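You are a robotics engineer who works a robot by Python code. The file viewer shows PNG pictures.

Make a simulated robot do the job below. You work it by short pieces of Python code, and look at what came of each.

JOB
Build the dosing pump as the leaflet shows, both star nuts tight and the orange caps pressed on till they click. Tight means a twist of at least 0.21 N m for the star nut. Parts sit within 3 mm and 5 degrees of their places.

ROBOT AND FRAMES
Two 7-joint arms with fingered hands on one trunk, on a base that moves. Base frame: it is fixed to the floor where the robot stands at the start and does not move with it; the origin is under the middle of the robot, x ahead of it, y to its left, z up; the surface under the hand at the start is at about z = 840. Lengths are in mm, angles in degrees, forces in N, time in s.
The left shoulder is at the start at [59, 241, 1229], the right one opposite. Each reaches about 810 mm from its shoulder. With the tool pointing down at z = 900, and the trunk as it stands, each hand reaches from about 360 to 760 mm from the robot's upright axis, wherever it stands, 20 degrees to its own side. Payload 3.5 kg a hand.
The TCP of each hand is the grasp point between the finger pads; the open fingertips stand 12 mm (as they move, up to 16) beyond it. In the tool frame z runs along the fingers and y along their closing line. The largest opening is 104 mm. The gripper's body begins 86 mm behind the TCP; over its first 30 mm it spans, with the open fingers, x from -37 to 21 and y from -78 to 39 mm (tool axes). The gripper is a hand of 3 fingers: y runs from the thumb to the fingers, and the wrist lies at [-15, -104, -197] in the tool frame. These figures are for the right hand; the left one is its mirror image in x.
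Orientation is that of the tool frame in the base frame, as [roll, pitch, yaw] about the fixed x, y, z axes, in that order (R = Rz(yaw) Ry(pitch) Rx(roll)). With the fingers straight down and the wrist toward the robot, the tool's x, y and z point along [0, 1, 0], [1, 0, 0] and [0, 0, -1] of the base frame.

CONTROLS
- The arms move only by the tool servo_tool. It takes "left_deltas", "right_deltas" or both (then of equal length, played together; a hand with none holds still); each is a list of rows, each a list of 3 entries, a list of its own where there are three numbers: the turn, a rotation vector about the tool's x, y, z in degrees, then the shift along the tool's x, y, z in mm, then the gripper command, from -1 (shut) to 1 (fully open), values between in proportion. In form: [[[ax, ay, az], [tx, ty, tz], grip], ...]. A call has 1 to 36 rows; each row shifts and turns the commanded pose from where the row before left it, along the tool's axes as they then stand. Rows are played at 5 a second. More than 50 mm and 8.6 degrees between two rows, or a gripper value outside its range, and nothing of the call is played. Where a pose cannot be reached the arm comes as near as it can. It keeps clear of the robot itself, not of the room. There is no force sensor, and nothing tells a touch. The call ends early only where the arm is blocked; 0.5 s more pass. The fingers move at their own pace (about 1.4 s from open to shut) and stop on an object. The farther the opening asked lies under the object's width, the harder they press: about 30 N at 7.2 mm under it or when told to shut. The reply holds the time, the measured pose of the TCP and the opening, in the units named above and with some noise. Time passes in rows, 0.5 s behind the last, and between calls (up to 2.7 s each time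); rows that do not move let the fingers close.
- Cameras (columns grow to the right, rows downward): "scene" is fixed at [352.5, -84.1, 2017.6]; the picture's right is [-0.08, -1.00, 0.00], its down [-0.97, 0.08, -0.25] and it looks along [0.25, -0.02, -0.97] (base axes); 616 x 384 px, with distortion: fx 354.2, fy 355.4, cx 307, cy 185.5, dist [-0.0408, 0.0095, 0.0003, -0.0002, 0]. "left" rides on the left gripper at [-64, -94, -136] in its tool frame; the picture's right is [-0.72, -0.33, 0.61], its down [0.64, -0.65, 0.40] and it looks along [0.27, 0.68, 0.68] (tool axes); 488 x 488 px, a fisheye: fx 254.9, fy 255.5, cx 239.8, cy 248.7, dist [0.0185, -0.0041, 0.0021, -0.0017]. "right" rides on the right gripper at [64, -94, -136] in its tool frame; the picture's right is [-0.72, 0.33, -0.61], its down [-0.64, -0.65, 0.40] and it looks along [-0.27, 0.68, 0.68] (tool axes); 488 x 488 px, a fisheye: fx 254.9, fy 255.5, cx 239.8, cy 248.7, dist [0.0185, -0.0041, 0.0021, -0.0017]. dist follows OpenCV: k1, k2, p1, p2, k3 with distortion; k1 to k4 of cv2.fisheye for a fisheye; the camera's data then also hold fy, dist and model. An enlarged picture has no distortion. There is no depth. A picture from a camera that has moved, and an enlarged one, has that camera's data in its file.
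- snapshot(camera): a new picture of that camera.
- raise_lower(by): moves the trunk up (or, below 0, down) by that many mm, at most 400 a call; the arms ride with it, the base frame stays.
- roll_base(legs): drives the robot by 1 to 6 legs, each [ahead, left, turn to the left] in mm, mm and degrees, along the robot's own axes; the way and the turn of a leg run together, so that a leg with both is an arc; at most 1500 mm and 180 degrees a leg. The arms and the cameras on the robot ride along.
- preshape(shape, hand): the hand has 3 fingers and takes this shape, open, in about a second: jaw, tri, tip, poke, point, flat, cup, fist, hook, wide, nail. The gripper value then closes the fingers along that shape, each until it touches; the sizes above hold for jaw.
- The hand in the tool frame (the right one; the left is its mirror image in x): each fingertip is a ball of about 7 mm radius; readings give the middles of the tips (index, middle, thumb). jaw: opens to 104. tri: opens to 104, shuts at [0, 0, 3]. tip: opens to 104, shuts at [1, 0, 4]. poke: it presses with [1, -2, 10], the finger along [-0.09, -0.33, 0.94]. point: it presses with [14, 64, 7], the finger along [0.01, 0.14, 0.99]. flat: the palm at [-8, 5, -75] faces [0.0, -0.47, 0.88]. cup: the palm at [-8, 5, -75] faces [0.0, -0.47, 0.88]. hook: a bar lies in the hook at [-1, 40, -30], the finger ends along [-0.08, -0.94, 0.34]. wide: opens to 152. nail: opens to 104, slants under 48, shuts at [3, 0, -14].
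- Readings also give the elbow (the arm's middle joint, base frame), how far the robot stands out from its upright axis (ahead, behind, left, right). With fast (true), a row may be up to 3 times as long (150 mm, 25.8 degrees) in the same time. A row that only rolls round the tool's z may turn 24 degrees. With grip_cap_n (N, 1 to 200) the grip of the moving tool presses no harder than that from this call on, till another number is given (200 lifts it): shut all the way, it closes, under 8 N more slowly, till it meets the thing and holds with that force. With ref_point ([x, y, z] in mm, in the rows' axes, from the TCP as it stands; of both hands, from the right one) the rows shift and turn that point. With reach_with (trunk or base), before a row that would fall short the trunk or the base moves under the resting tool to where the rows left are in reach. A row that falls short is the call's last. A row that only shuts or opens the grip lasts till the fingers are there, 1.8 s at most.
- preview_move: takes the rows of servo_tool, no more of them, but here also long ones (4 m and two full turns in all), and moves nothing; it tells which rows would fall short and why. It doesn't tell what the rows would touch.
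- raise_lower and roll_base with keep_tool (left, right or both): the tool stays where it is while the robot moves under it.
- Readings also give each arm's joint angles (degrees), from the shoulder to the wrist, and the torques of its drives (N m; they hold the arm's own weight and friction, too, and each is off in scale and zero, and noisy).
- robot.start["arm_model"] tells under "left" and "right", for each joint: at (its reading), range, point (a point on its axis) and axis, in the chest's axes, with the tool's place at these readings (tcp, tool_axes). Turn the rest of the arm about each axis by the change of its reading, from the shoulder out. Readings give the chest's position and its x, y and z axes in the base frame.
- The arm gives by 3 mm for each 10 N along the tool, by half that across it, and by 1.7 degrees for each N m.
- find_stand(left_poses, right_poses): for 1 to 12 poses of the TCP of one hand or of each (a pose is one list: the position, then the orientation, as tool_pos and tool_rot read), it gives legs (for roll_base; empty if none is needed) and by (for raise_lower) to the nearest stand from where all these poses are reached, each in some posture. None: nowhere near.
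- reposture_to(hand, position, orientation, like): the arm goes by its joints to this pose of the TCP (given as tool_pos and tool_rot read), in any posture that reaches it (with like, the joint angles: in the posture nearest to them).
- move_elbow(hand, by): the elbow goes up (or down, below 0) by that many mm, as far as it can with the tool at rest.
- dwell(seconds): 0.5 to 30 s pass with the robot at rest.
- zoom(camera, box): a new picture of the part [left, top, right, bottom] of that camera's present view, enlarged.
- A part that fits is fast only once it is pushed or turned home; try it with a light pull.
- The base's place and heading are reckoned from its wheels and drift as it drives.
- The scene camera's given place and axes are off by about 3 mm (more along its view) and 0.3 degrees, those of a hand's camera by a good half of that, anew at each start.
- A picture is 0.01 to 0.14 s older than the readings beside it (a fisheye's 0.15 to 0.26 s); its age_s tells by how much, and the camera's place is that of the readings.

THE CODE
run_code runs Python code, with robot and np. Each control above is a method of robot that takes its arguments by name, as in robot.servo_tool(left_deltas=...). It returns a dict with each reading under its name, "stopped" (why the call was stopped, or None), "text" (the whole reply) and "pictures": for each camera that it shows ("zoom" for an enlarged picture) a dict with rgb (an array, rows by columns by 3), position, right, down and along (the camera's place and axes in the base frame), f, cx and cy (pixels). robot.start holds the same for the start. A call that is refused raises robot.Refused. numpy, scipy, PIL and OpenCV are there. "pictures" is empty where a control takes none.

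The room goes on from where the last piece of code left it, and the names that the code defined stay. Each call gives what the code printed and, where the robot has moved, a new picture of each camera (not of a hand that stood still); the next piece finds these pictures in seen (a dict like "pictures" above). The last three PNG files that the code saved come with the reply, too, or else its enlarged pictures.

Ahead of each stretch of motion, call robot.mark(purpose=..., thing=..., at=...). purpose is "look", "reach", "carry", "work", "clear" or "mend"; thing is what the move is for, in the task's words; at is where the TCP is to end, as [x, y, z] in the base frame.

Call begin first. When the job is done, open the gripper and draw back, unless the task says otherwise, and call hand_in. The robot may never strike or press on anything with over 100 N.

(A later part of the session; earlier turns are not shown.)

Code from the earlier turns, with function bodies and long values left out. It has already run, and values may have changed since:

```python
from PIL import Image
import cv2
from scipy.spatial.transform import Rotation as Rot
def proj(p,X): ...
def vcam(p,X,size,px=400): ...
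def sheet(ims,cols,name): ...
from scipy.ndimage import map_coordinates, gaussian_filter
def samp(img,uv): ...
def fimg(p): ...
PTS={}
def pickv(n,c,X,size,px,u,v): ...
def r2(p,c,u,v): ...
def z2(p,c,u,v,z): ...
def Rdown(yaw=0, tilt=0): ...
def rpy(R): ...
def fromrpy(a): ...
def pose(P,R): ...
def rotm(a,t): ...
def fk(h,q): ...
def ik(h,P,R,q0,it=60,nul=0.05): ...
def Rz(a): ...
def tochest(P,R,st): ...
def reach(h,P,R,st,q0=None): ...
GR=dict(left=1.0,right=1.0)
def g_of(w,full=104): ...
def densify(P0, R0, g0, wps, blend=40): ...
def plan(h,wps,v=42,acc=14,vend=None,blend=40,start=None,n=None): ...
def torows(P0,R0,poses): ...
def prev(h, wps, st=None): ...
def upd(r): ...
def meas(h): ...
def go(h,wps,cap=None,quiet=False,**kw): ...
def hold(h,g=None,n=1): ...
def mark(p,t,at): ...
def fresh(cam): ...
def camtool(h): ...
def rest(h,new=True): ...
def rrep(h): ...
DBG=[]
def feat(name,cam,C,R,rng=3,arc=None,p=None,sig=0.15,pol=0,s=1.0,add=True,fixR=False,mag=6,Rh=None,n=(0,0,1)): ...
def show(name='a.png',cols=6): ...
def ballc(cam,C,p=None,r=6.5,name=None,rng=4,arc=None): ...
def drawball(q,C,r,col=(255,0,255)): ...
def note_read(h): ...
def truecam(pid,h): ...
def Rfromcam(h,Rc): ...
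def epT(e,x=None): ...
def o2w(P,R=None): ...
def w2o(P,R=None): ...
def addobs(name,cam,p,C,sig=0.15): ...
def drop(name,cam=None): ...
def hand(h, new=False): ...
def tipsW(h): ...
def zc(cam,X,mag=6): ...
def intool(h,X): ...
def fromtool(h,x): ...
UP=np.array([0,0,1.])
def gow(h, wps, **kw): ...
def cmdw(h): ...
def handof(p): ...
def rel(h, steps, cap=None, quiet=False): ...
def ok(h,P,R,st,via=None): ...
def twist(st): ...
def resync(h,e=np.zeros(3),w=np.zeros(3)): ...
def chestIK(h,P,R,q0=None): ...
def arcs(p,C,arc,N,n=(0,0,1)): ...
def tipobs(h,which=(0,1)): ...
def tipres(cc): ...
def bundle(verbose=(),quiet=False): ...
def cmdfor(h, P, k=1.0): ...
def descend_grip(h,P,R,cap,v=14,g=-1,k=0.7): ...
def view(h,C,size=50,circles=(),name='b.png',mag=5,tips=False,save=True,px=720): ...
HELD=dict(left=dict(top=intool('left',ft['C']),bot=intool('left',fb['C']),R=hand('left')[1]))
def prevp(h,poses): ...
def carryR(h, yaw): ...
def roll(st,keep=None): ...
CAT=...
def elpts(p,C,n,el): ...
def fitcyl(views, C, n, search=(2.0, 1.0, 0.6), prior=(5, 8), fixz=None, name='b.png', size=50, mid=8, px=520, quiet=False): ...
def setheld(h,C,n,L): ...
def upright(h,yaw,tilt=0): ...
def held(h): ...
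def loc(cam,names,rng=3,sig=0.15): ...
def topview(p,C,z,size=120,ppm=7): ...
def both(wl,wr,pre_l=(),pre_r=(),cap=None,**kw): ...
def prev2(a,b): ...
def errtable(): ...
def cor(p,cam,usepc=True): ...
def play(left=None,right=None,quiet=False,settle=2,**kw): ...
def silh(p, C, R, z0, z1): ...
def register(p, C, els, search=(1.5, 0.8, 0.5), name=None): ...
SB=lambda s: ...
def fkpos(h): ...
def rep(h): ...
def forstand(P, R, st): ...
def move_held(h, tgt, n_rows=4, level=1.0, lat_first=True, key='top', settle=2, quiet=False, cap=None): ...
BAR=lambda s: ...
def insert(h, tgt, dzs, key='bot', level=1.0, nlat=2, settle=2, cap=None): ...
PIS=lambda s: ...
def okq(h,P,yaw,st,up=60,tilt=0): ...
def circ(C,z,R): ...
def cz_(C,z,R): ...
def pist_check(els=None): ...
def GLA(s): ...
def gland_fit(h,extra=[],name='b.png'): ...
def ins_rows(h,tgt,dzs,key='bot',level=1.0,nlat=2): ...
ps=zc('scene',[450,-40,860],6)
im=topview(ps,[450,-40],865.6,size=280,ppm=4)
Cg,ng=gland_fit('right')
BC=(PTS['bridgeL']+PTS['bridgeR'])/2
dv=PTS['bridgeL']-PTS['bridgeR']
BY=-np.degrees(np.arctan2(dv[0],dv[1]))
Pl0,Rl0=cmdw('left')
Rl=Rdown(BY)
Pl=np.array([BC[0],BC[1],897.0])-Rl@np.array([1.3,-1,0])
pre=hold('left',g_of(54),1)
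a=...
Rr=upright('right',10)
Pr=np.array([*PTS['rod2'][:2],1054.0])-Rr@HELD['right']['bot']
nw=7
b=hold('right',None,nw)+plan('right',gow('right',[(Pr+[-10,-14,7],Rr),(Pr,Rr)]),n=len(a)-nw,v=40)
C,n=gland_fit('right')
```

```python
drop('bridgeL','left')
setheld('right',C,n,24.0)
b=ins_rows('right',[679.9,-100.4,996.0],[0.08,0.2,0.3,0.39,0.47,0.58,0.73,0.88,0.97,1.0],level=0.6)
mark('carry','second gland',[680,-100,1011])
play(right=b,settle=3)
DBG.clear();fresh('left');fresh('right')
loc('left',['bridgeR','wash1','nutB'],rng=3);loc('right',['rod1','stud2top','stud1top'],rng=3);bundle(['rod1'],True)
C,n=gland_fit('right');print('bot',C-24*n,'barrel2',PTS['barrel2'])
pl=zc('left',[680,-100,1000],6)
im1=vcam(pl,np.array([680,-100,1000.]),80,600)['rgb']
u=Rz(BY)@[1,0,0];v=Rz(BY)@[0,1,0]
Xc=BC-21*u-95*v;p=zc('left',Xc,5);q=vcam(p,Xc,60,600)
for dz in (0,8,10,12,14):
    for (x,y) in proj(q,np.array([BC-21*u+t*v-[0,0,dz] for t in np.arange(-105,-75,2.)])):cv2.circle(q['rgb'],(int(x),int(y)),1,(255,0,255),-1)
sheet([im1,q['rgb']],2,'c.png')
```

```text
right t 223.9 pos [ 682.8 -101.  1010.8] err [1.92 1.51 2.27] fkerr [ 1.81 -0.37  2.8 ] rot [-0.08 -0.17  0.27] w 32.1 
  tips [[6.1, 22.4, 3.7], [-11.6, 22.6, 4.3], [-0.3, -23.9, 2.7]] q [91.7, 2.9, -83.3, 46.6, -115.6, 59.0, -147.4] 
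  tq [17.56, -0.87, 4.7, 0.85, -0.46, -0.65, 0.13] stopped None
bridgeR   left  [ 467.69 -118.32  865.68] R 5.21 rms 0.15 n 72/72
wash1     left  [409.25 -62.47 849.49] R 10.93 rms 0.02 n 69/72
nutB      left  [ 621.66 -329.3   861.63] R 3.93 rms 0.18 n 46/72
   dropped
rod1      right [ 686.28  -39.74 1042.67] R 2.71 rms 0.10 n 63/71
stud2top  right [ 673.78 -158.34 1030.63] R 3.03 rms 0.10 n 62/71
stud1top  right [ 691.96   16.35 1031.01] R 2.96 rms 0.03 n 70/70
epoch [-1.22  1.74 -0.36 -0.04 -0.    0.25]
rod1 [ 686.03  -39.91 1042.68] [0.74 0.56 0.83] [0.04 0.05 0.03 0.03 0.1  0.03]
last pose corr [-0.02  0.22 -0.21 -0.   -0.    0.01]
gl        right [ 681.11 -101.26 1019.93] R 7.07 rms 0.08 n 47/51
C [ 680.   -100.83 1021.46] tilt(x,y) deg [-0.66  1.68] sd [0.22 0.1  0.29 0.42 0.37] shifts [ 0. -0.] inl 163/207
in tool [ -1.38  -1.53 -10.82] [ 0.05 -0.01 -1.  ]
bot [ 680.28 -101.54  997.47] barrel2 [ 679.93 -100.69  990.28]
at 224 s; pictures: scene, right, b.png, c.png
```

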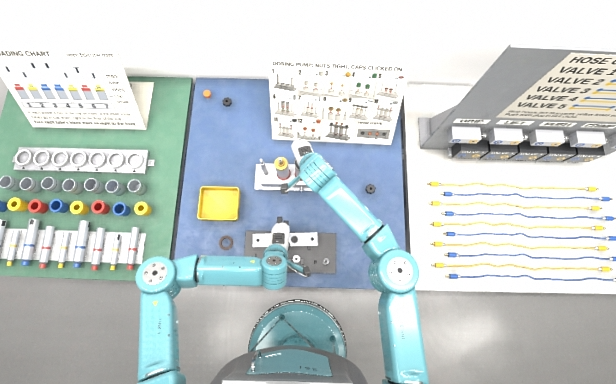

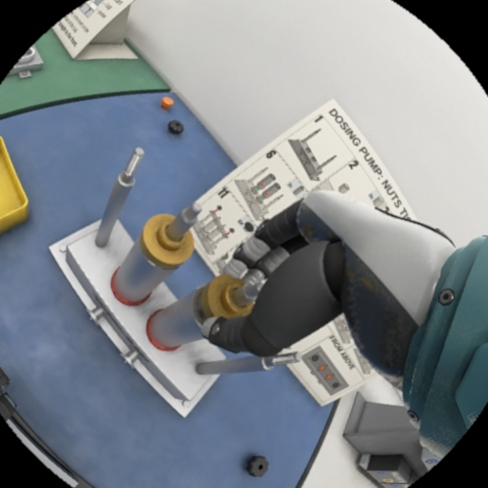

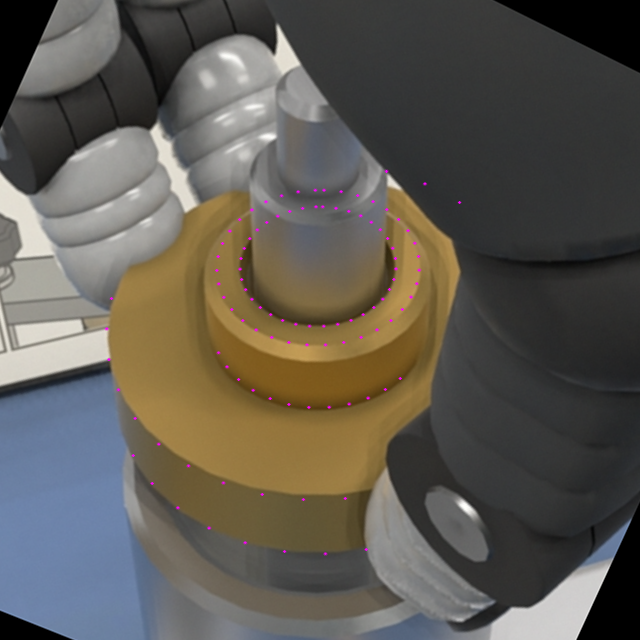

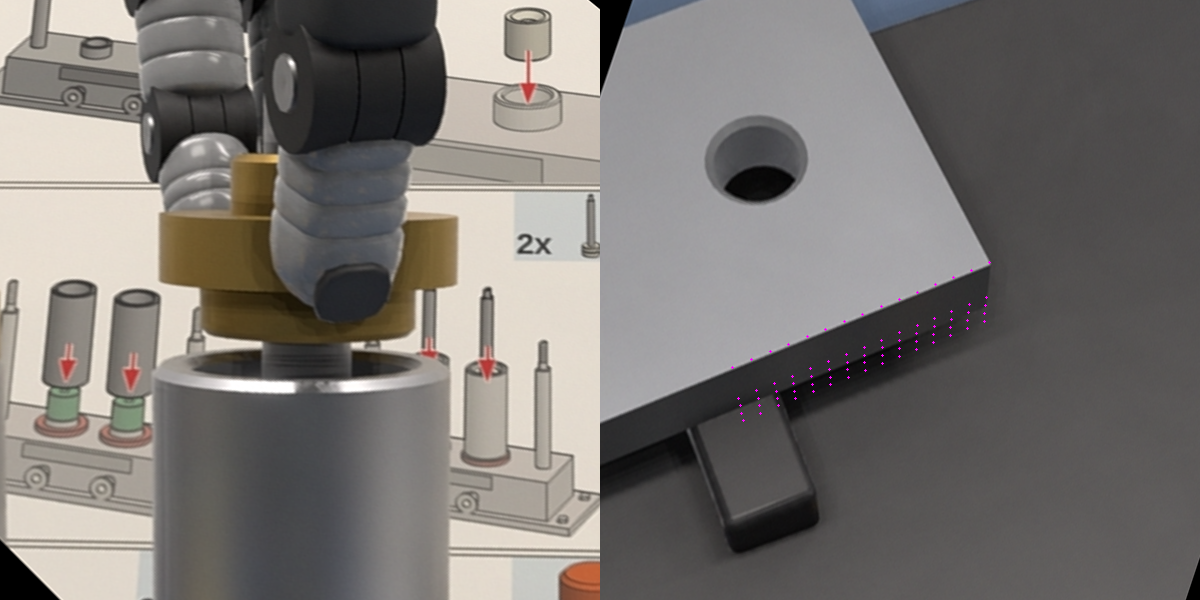

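```python
Pr0,Rr0=cmdw('right')
b=[w2o(Pr0+np.array([-0.2*u,0.8*u,-13.2*s]),Rr0)+(GR['right'],) for u,s in zip([.5,1,1,1,1,1],[0.1,0.3,0.55,0.78,0.92,1.0])]
Pl0,Rl0=cmdw('left');Ph,Rh=hand('left');d=Rh@(intool('left',BC)-[1.3,-1.2,-1.2]);print(d,rpy(Rh))
a=plan('left',gow('left',[(Pl0+d*[1,1,0.45],Rl0),(Pl0+d,Rl0)]),v=14,acc=8,vend=3,n=6)
mark('carry','second gland',Pr0+[0,0.8,-13])
play(left=a,right=b,settle=3)
DBG.clear();fresh('left');fresh('right')
loc('left',['bridgeR','wash1'],rng=3);loc('right',['rod1','stud2top','stud1top'],rng=3);bundle(['rod1'],True)
C,n=gland_fit('right');print('bot',C-24*n,'barrel2',PTS['barrel2'])
pl=zc('left',[680,-100,1000],6)
im1=vcam(pl,np.array([680,-100,1000.]),80,600)['rgb']
im2=view('left',BC,110,save=False,px=600,mag=3);sheet([im1,im2],2,'c.png');print(intool('left',BC))
```

```text
[  0.78  -3.44 -31.11] [179.91658255505533, -0.2619555592680143, 86.73553382242282]
left t 226.4 pos [475.  -34.2 865.7] err [-0.57  2.49 -0.45] fkerr [-0.28  1.17 -1.08] rot [ 0.17  0.09 -0.21] w 58.2 
  tips [[-6.0, 34.0, 3.8], [10.5, 35.6, 4.3], [-0.6, -37.2, 2.8]] q [72.5, 20.4, -95.4, 106.2, 27.6, -85.5, 94.2] 
  tq [12.12, 0.04, 6.04, 0.47, -0.47, -0.07, 0.0] stopped None
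right t 226.4 pos [ 682.5 -101.  1000.2] err [1.82 0.7  4.87] fkerr [1.99 0.05 4.56] rot [-0.06 -0.27  0.17] w 32.0 
  tips [[6.1, 22.4, 3.7], [-11.6, 22.6, 4.3], [1.3, -25.0, 2.6]] q [90.6, 2.7, -83.8, 46.2, -116.1, 57.6, -147.2] 
  tq [14.72, -0.46, 3.5, 0.25, -0.44, -0.26, 0.12] stopped None
bridgeR   left  [ 467.7  -118.61  865.72] R 5.22 rms 0.12 n 72/72
wash1     left  [410.04 -63.15 849.54] R 10.85 rms 0.02 n 68/72
rod1      right [ 686.26  -39.79 1042.68] R 2.72 rms 0.10 n 60/70
stud2top  right [ 673.69 -159.08 1030.71] R 3.03 rms 0.08 n 63/67
stud1top  right [ 691.94   16.61 1030.96] R 2.98 rms 0.03 n 70/70
epoch [-1.24  1.74 -0.35 -0.03  0.    0.25]
rod1 [ 686.04  -39.9  1042.68] [0.74 0.56 0.82] [0.05 0.03 0.03 0.11 0.02 0.03]
last pose corr [-0.11  0.06  0.43  0.   -0.    0.02]
gl        right [ 681.1  -100.83 1008.62] R 7.10 rms 0.09 n 47/49
C [ 680.8  -100.69 1008.98] tilt(x,y) deg [-1.42 -0.08] sd [0.23 0.1  0.3  0.44 0.39] shifts [-0. -0.] inl 176/204
in tool [-1.51 -0.91 -9.65] [ 0.02 -0.03 -1.  ]
bot [ 681.4  -100.66  984.98] barrel2 [ 679.95 -100.68  990.26]
[ 1.74 -1.17  0.15]
at 226 s; pictures: scene, right, left, b.png, c.png
```

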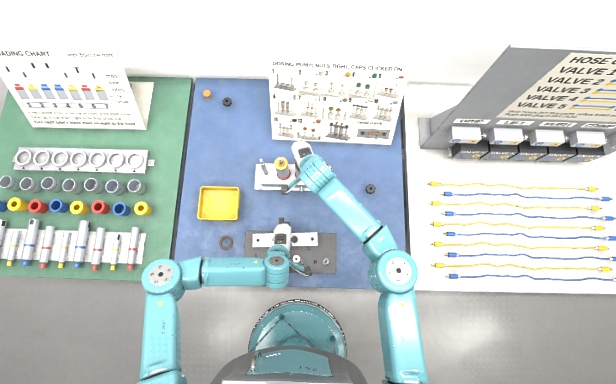

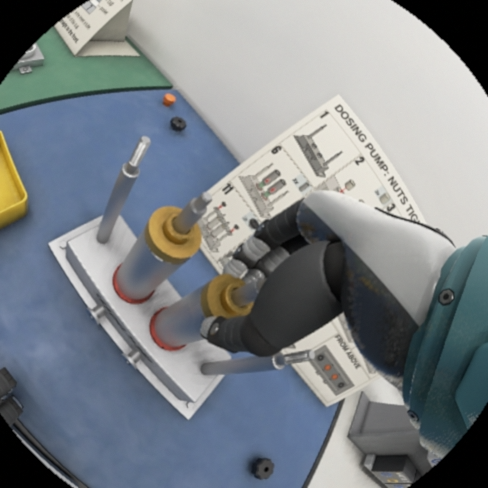

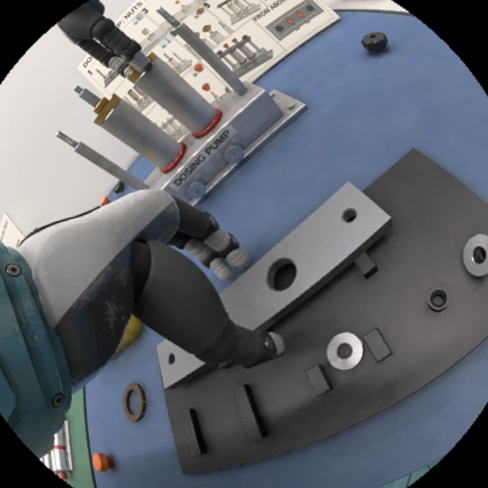

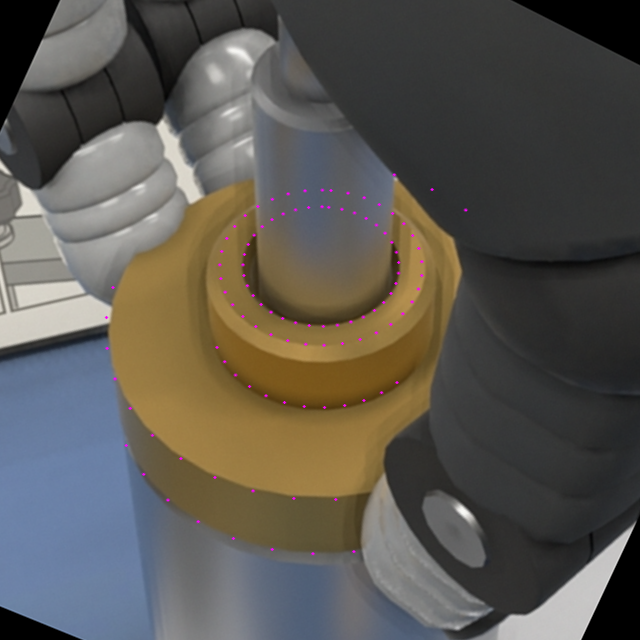

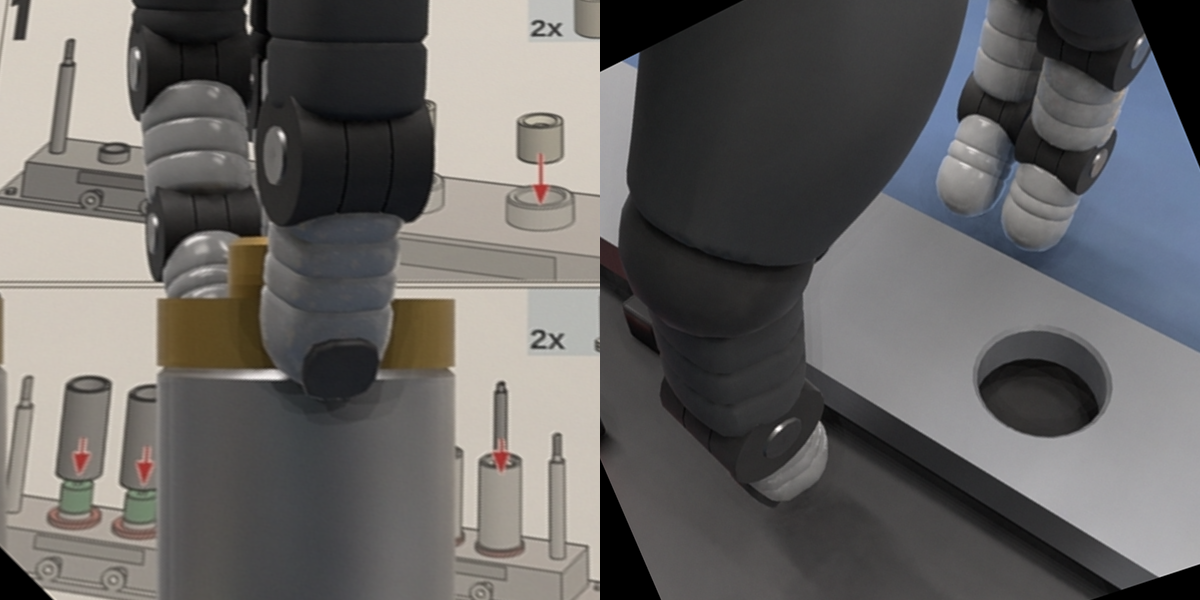

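```python
PTS['gland2']=np.array([680.0,-100.6,1008.4])
Pr0,Rr0=cmdw('right');Pl0,Rl0=cmdw('left');d=hand('left')[1]@(intool('left',BC)-[1.5,-1.2,-1.0])
pre=hold('right',g_of(54),1)
b=pre+plan('right',gow('right',[(Pr0+[0,0,76],Rr0,g_of(54)),((600,-200,1070),Rdown(10),g_of(50)),((540,-300,1000),Rdown(10),g_of(44))]),start=pre[-1],v=40,blend=22)
pl_=w2o(Pl0+d,Rl0)
a=[pl_+(GR['left'],)]*2+[pl_+(-1,)]*(len(b)-2)
print(len(a),prev2(a,b))
mark('clear','second gland (the other hand grips the bridge plate)',(540,-300,1000))
play(left=a,right=b,settle=3,grip_cap_n=22)
DBG.clear();fresh('left');fresh('right')
loc('left',['wash1'],rng=3);loc('right',['rod1','rod2','stud2top','stud1top','wash1','nutB'],rng=2.5)
for nm in ('bridgeR','bridgeL'):feat(nm,'left',PTS[nm],5.25,3,add=False)
show()
```

```text
13 every row is in reach
left 
left t 229.7 pos [476.  -33.6 863.5] err [ 0.38  2.84 -1.5 ] fkerr [ 1.31  2.27 -1.34] rot [ 0.17  0.09 -0.21] w 32.3 
  tips [[-4.3, 22.1, 3.8], [10.3, 22.2, 3.8], [0.3, -29.0, 3.1]] q [72.4, 20.6, -95.4, 106.0, 27.5, -85.2, 94.1] 
  tq [12.47, 0.25, 6.11, 0.67, -0.4, -0.1, 0.04] stopped None
right t 229.7 pos [ 541.7 -301.1 1002.4] err [1.58 0.44 2.2 ] fkerr [ 1.24 -1.05  2.73] rot [-0.06 -0.41  0.15] w 43.7 
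  tips [[6.0, 28.4, 4.0], [-11.0, 29.1, 3.7], [0.3, -30.3, 2.6]] q [87.8, 53.1, -83.9, 104.1, -118.7, 60.6, -139.1] 
  tq [11.93, 0.32, 6.64, 0.3, -0.45, -0.47, 0.16] stopped None
wash1     left  [409.04 -63.45 849.51] R 10.86 rms 0.02 n 69/72
rod1      right [ 684.56  -42.19 1042.68] R 2.79 rms 0.19 n 49/72
   dropped
rod2      right [ 676.06 -103.1  1041.94] R 2.51 rms 0.18 n 44/70
   dropped
stud2top  right [ 672.59 -158.79 1030.84] R 2.96 rms 0.14 n 66/71
stud1top not in view
wash1 not in view
nutB      right [ 620.13 -328.97  861.64] R 4.18 rms 0.05 n 72/72
bridgeR   left  [ 466.93 -119.23  865.69] R 5.23 rms 0.12 n 72/72
bridgeL   left  [475.49  55.44 865.6 ] R 5.28 rms 0.10 n 54/62
at 230 s; pictures: scene, right, left, a.png
```

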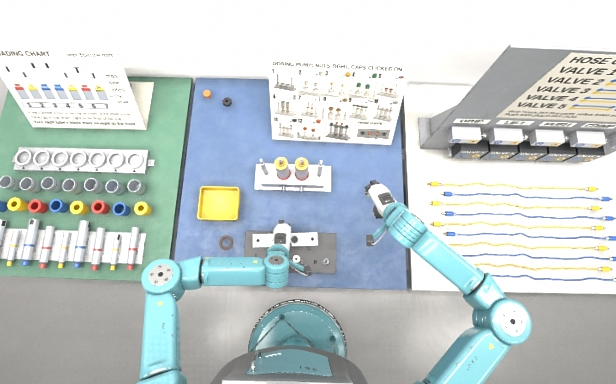

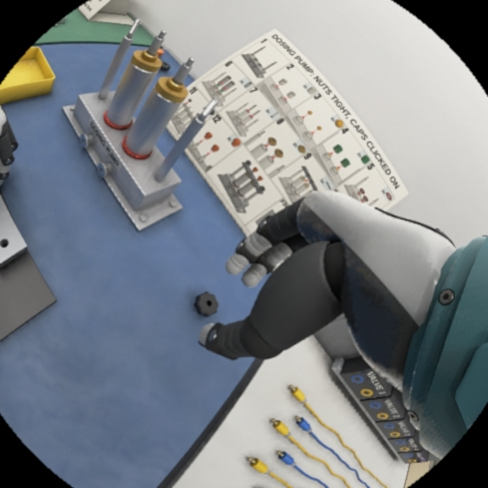

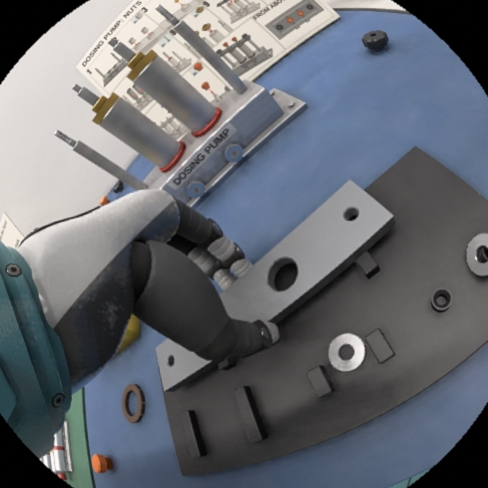

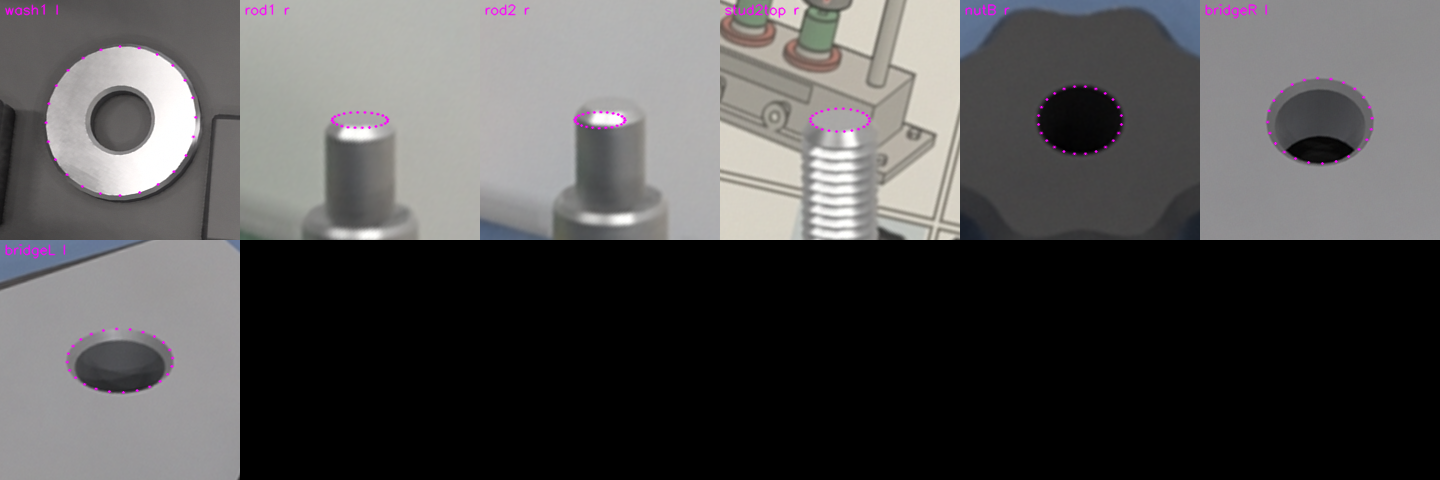

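```python
def ecirc(c,R,a0=0,a1=360,step=6):
    th=np.radians(np.arange(a0,a1+1e-6,step));return np.array(c,float)+R*np.c_[np.cos(th),np.sin(th),0*th],np.c_[-np.sin(th),np.cos(th),0*th]
def eline(p0,p1,N=25):
    p0,p1=np.array(p0,float),np.array(p1,float);t=(p1-p0)/np.linalg.norm(p1-p0);return np.linspace(p0,p1,N),np.tile(t,(N,1))
def fitrigid(views,C0,R0,search=(2.0,1.0,0.6),prior=(5,5),name='b.png',px=480,quiet=False,size=None):
    # views: (picture, [edge,...], shift sigma); edges in the thing's frame
    x=np.zeros(6+2*len(views));C0=np.array(C0,float)
    un=lambda x:(C0+x[:3],Rot.from_rotvec(np.radians(x[3:6])).as_matrix()@R0)
    sh=lambda k,x:views[k][0]['right']*x[6+2*k]+views[k][0]['down']*x[7+2*k]
    for s in search:
        C,R=un(x);obs=[]
        for k,(p,els,sg) in enumerate(views):
            img=fimg(p);H,W=img.shape[:2]
            for X0,T0 in els:
                X=C+X0@R.T+sh(k,x);T=T0@R.T;uv=proj(p,X);t=proj(p,X+T*0.1)-uv;t/=np.linalg.norm(t,axis=1)[:,None];nm=np.c_[-t[:,1],t[:,0]]
                v=X-p['position'];D=np.linalg.norm(v,axis=1);w=np.cross(v/D[:,None],T);w/=np.linalg.norm(w,axis=1)[:,None]
                ppm=np.abs(((proj(p,X+w*0.1)-uv)*nm).sum(1))*10
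                o=np.linspace(-s,s,41);V=samp(img,uv[:,None]+nm[:,None]*(o[None,:]*ppm[:,None])[...,None])
                g=np.linalg.norm(np.gradient(gaussian_filter(V,(0.6,1.5,0),mode='nearest'),axis=1),axis=2);kk=np.argmax(g[:,2:-2],1)+2
                E=uv+nm*(o[kk]*ppm)[:,None];okk=(kk>2)&(kk<38)&(E[:,0]>1)&(E[:,0]<W-2)&(E[:,1]>1)&(E[:,1]<H-2)
                obs.append((k,X0,E,nm,ppm,okk))
        def res(x):
            C,R=un(x);r=[(((proj(views[k][0],C+X0@R.T+sh(k,x))-E)*nm).sum(1)/ppm)[okk]/0.25 for k,X0,E,nm,ppm,okk in obs]
            pr=[x[:3]/prior[0],x[3:6]/prior[1]]+[x[6+2*k:8+2*k]/max(v[2],1e-3) for k,v in enumerate(views)]
            return np.concatenate(r),np.concatenate(pr)
        for it in range(4):
            r,pr=res(x);w=1/(1+(r/(1.0 if s<1.5 else 2.5))**2)
            f=lambda y:np.concatenate([a*b for a,b in zip(res(y),(np.sqrt(w),1))]);f0=f(x)
            J=np.stack([(f(x+np.eye(len(x))[i]*1e-3)-f0)/1e-3 for i in range(len(x))],1);x=x-np.linalg.lstsq(J,f0,rcond=None)[0]
    C,R=un(x);sd=np.sqrt(np.diag(np.linalg.inv(J.T@J)));r,_=res(x);ims=[]
    for k,(p,els,sg) in enumerate(views):
        im=cv2.resize(p['rgb'],None,fx=px/p['rgb'].shape[1],fy=px/p['rgb'].shape[1],interpolation=cv2.INTER_CUBIC);sc=px/p['rgb'].shape[1]
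        for X0,T0 in els:
            for u,v in (proj(p,C+X0[::2]@R.T+sh(k,x))+0.5)*sc-0.5:cv2.circle(im,(int(u*16),int(v*16)),14,(255,0,255),-1,cv2.LINE_AA,4)
        ims.append(cv2.resize(im,(px,px)))
    if name:sheet(ims,min(len(ims),3),name)
    if not quiet:print('C',C,'rot',np.degrees(Rot.from_matrix(R).as_rotvec()),'sd',sd[:6],'inl %d/%d'%((np.abs(r)<1.2).sum(),len(r)))
    return C,R
def bridge_views(C,R):
    z=lambda l,m:zc('left',C+R@np.array(l,float),m)
    return [(z((0,-88,-3),4.5),[ecirc((0,-88,0),5.25),eline((-21,-104,0),(-21,-62,0)),eline((21,-104,0),(21,-62,0)),eline((-20,-105,0),(20,-105,0))],0.01),
            (z((0,-35,-3),4),[ecirc((0,-30,0),11.75),eline((-21,-58,0),(-21,-18,0)),eline((21,-58,0),(21,-25,0))],0.01),
            (z((-5,88,-3),6),[ecirc((0,88,0),5.25),eline((-21,66,0),(-21,104,0)),eline((-20,105,0),(12,105,0))],0.01)]
bundle(['wash1'],True)
Cb,Rb_=fitrigid(bridge_views(BC+[-1,-0.5,0],Rz(BY+0.4)),BC+[-1,-0.5,0],Rz(BY+0.4),search=(1.5,0.8,0.5),px=600)
print(intool('left',Cb))
```

```text
epoch [-1.23  1.76 -0.33 -0.04 -0.    0.25]
wash1 [409.59 -62.89 849.48] [0.63 0.56 0.73] [0.03 0.12 0.09 0.09 0.04 0.02]
last pose corr [ 0.11  0.02 -0.34  0.    0.01 -0.01]
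C [472.2  -31.01 865.06] rot [-0.08 -0.24 -2.85] sd [0.06 0.04 0.08 0.06 0.13 0.04] inl 342/355
[ 0.46 -3.14 -1.69]
at 230 s; pictures: b.png
```

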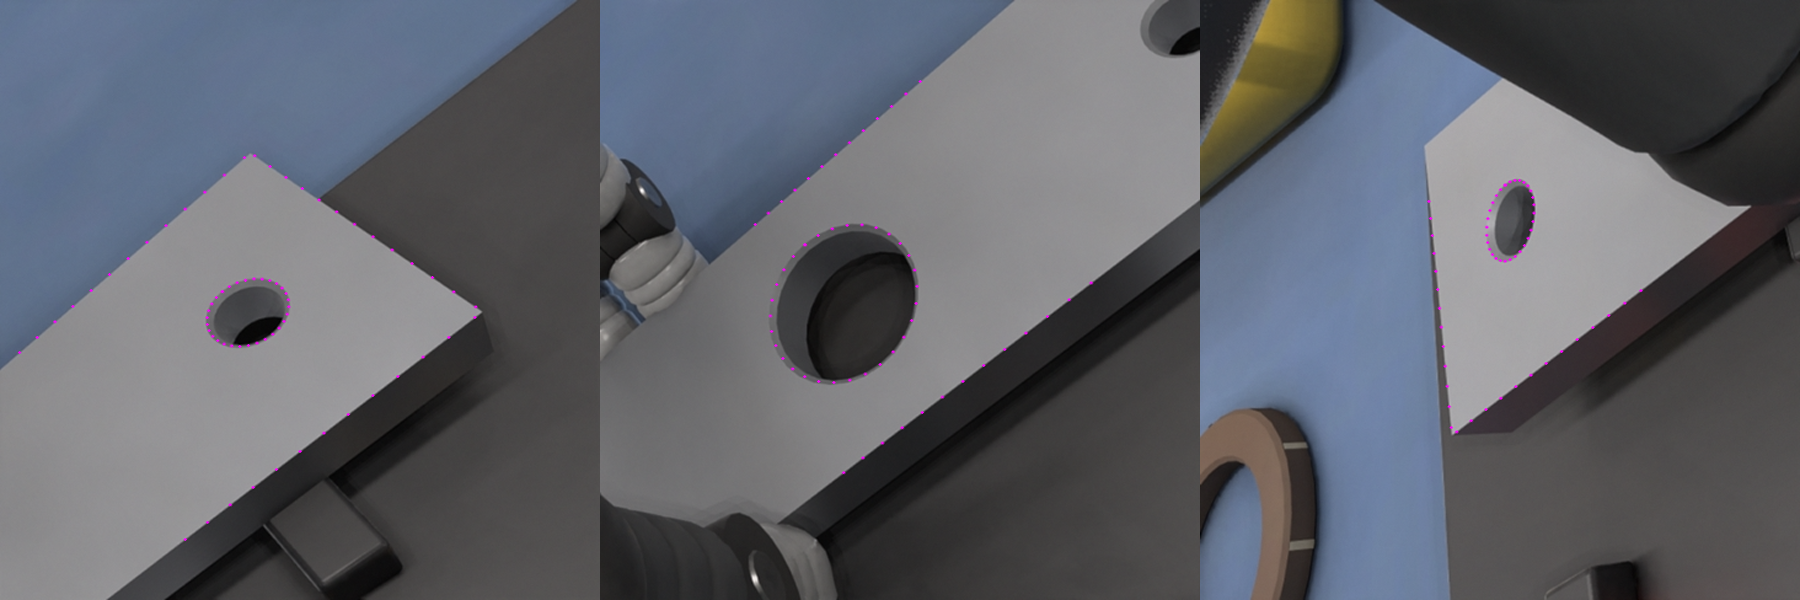

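```python
for n_ in ('bridgeR','bridgeL'):CAT.pop(n_,None)
Ph,Rh=hand('left');HB=(Rh.T@(Cb-Ph),Rh.T@Rb_)
def pumpframe():
    s1,s2=PTS['stud1top'],PTS['stud2top'];dv=s1-s2;return (s1+s2)/2,-np.degrees(np.arctan2(dv[0],dv[1]))
PCn,PYw=pumpframe();print(PCn,PYw,np.linalg.norm(PTS['stud1top']-PTS['stud2top']))
def tool_for_bridge(z):
    R=Rz(PYw)@HB[1].T;return np.array([PCn[0],PCn[1],z])-R@HB[0],R
Pt,Rt=tool_for_bridge(1065)
Pl0,Rl0=cmdw('left')
a=plan('left',gow('left',[(Pl0+[0,0,50],Rl0),((560,-52,1050),Rt),((615,-63,1072),Rt),(Pt,Rt)]),v=32,acc=8,blend=40)
print(len(a),prevp('left',a))
mark('carry','bridge plate',Pt)
play(left=a,settle=3)
DBG.clear();fresh('left');fresh('right')
loc('left',['nutB'],rng=3);loc('right',['stud2top','nutB'],rng=2.5);show()
```

```text
[ 682.67  -70.92 1030.81] -6.153272247260029 175.87087314454192
16 every row is in reach
left t 233.6 pos [ 686.4  -72.  1062.1] err [-0.46  1.99 -1.51] fkerr [ 0.45  0.64 -2.2 ] rot [ 0.27 -0.08  0.16] w 32.0 
  tips [[-4.3, 22.1, 3.8], [10.3, 22.2, 3.8], [1.3, -29.7, 2.0]] q [95.1, -0.3, -77.7, 45.9, 53.9, -72.1, 46.9] 
  tq [17.59, 1.58, 5.12, 0.02, -0.39, 0.5, 0.07] stopped None
nutB not in view
stud2top  right [ 669.29 -158.75 1030.73] R 2.70 rms 0.18 n 42/51
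nutB      right [ 620.32 -328.77  861.62] R 4.19 rms 0.04 n 72/72
at 234 s; pictures: scene, left, a.png
```

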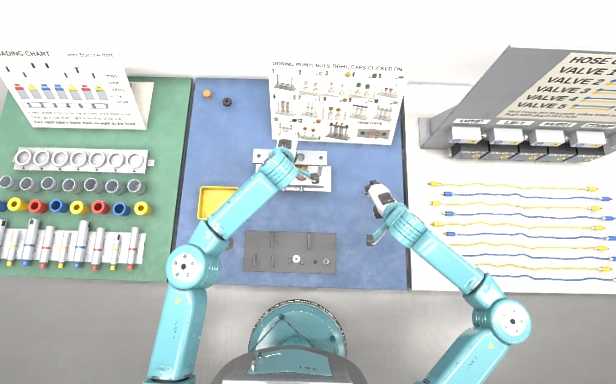

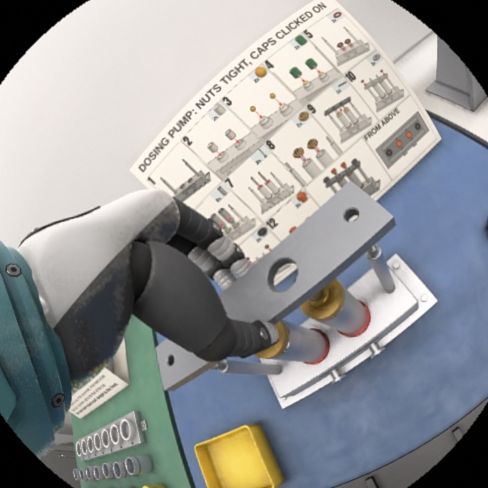

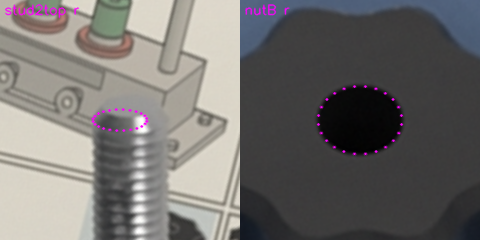

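```python
drop('stud2top','right')
def wel(p,C,els,O):
    out=[]
    for el in els:
        X,T=elpts(p,np.array(C,float),UP,el);out.append((X-O,T))
    return out
def stud_els(p,nm,O,z0=905,z1=994,thr=None):
    C=PTS[nm];e=[('s',C[2]-z1,C[2]-z0,7.0,1),('s',C[2]-z1,C[2]-z0,7.0,-1)]
    if thr:e+=[('s',thr[0],thr[1],3.95,1),('s',thr[0],thr[1],3.95,-1)]
    return wel(p,C,e,O)
O=PCn.copy()
p1=zc('left',PTS['stud1top']-[0,0,70],4);p2=zc('left',PTS['stud2top']-[0,0,70],4);p3=zc('left',PTS['gland2']-[0,0,20],4)
vw=[(p1,stud_els(p1,'stud1top',O,930,994),0.01),(p2,stud_els(p2,'stud2top',O),0.01),(p3,wel(p3,PTS['gland2'],[('c',8,20,(-110,110)),('c',8,10.1,(-80,80)),('s',22,90,20,1),('s',22,90,20,-1)],O),0.01)]
Co,Ro=fitrigid(vw,O,np.eye(3),search=(2.5,1.2,0.6),prior=(3,0.03),px=600,name='a.png');print(Co-O)
Ph,Rh=hand('left');Cb,Rb_=Ph+Rh@HB[0],Rh@HB[1];print('pred',Cb,np.degrees(Rot.from_matrix(Rb_).as_rotvec()))
Cb,Rb_=fitrigid(bridge_views(Cb,Rb_),Cb,Rb_,search=(2.5,1.5,0.8,0.5),px=600)
print('in tool',intool('left',Cb),'rel. pump',Cb-Co)
```

```text
C [ 682.9   -70.7  1029.55] rot [ 0.02 -0.    0.09] sd [0.05 0.04 0.2  0.02 0.03 0.02] inl 259/316
[ 0.23  0.23 -1.25]
pred [ 682.5   -69.   1063.26] [ 0.18 -0.22 -6.09]
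C [ 682.61  -68.61 1063.19] rot [ 0.02  0.03 -6.56] sd [0.05 0.04 0.07 0.05 0.13 0.04] inl 345/357
in tool [ 0.86 -3.07 -1.62] rel. pump [-0.29  2.09 33.64]
at 234 s; pictures: a.png, b.png
```

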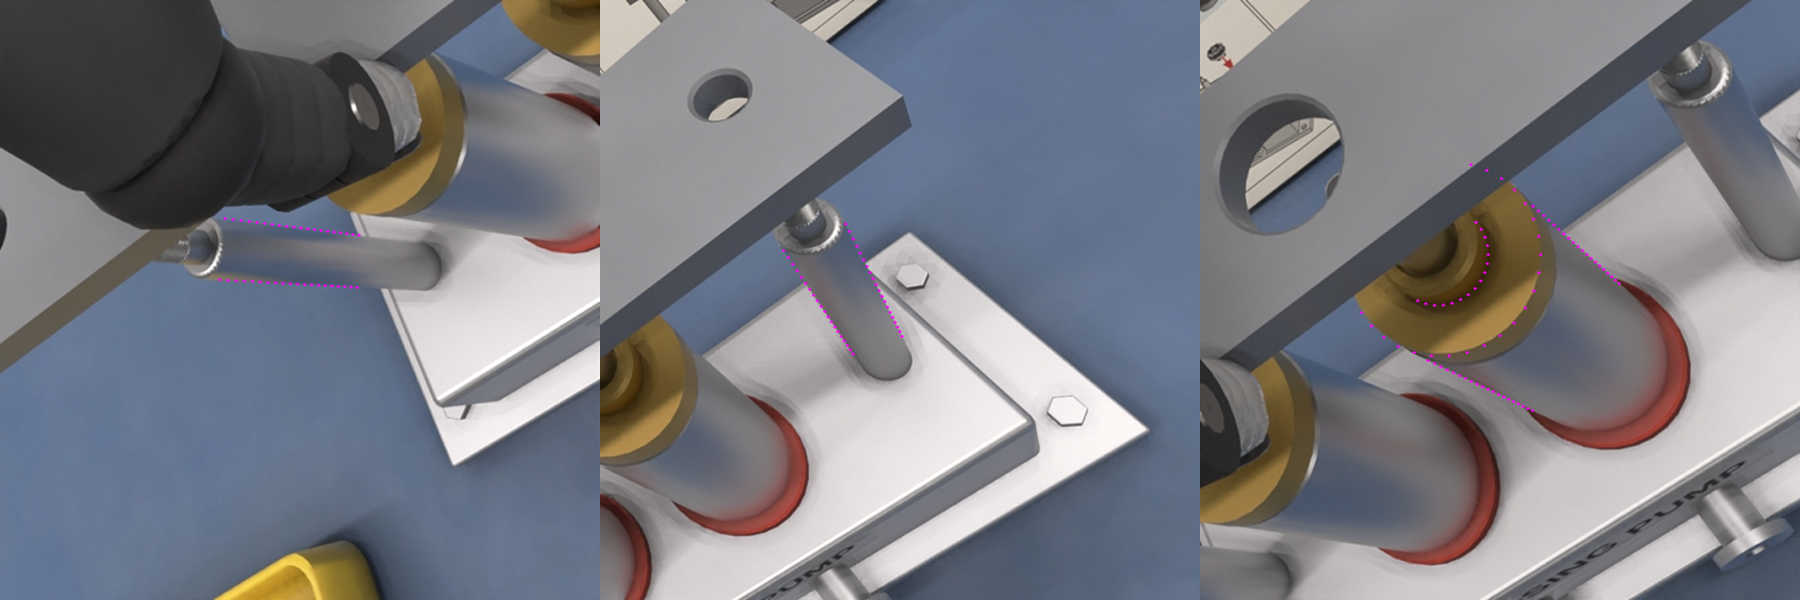

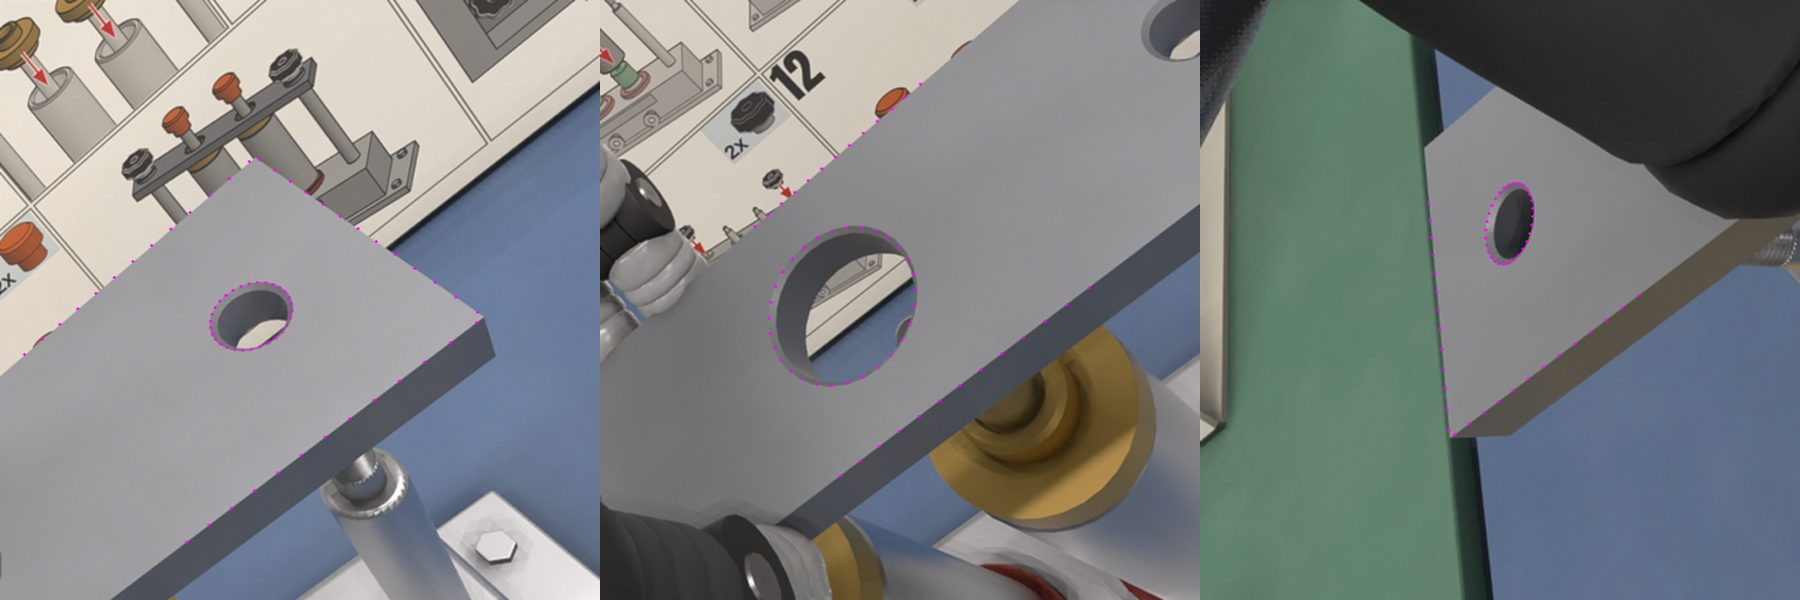

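```python
def bridge_rows(Cb,Rb,Co,Ro,zrel,fr,nlat=2,level=1.0):
    # Cb,Rb: plate as seen; Co,Ro: pump as seen by the same camera; zrel: wanted height of the plate's top over the stud tops
    Pc,Rc=cmdw('left');w=Rot.from_matrix(Ro@Rz(PYw)@Rb.T).as_rotvec()*[level,level,1];d=Co+[0,0,zrel]-Cb;ps=[];print('shift',d,'turn',np.degrees(w))
    for k,s in enumerate(fr):
        u=min(1,(k+1)/nlat);Rk=Rot.from_rotvec(w*u).as_matrix()@Rc;Ck=Pc+Rc@HB[0]+d*[u,u,s];ps.append(w2o(Ck-Rk@HB[0],Rk)+(GR['left'],))
    return ps
def bridge_meas():
    global HB
    fresh('left')
    p1=zc('left',PTS['stud1top']-[0,0,80],4);p2=zc('left',PTS['stud2top']-[0,0,80],4);p3=zc('left',PTS['gland2']-[0,0,50],3.5)
    vw=[(p1,stud_els(p1,'stud1top',O,925,985),0.01),(p2,stud_els(p2,'stud2top',O,905,985),0.01),(p3,wel(p3,PTS['gland2'],[('c',17,20,(-55,55)),('s',40,100,20,1),('s',40,100,20,-1)],O),0.01)]
    Co,Ro=fitrigid(vw,O,np.eye(3),search=(2.5,1.2,0.6),prior=(3,0.03),px=500,name='a.png');print('pump seen at',Co-O)
    Ph,Rh=hand('left');Cb,Rb=Ph+Rh@HB[0],Rh@HB[1]
    Cb,Rb=fitrigid(bridge_views(Cb,Rb),Cb,Rb,search=(2.0,1.0,0.5),px=500)
    HB=(Rh.T@(Cb-Ph),Rh.T@Rb)
    print('in tool',HB[0],'rel. pump',Cb-Co,'holes',Cb+Rb@[0,88,0]-Co-Ro@Rz(PYw)@[0,88,0],Cb+Rb@[0,-88,0]-Co-Ro@Rz(PYw)@[0,-88,0])
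    return Cb,Rb,Co,Ro
Ph,Rh=hand('left');HB=(Rh.T@(Cb-Ph),Rh.T@Rb_)
a=bridge_rows(Cb,Rb_,Co,Ro,13.5,[0.15,0.45,0.75,0.93,1.0],nlat=3)
mark('carry','bridge plate',o2w(a[-1][0]))
play(left=a,settle=3)
Cb,Rb_,Co,Ro=bridge_meas()
fresh('right');ims=[]
for nm in('stud2top','stud1top'):
    p=zc('right',PTS[nm]+[0,0,5],6);ims.append(vcam(p,PTS[nm]+[0,0,5],70,600)['rgb'])
sheet(ims,2,'c.png')
```

```text
shift [  0.29  -2.09 -20.14] turn [-0.   -0.03  0.5 ]
left t 235.3 pos [ 689.   -73.1 1041.6] err [ 1.85  2.94 -1.88] fkerr [ 2.41  0.21 -2.25] rot [ 0.16 -0.13  0.16] w 32.0 
  tips [[-4.3, 22.1, 3.8], [10.3, 22.2, 3.8], [1.3, -29.7, 2.0]] q [93.2, -1.3, -78.1, 44.1, 52.6, -70.2, 47.4] 
  tq [18.41, 0.95, 5.08, -0.08, -0.34, 0.47, 0.03] stopped None
C [ 682.28  -70.83 1030.22] rot [-0.01 -0.02  0.12] sd [0.06 0.05 0.25 0.03 0.03 0.02] inl 241/260
pump seen at [-0.4   0.09 -0.59]
C [ 685.1   -70.11 1042.69] rot [ 0.09  0.08 -5.87] sd [0.05 0.04 0.07 0.05 0.13 0.04] inl 355/358
in tool [ 0.84 -3.04 -1.59] rel. pump [ 2.82  0.72 12.47] holes [ 2.56  0.78 12.6 ] [ 3.07  0.66 12.34]
at 235 s; pictures: scene, left, a.png, b.png, c.png
```

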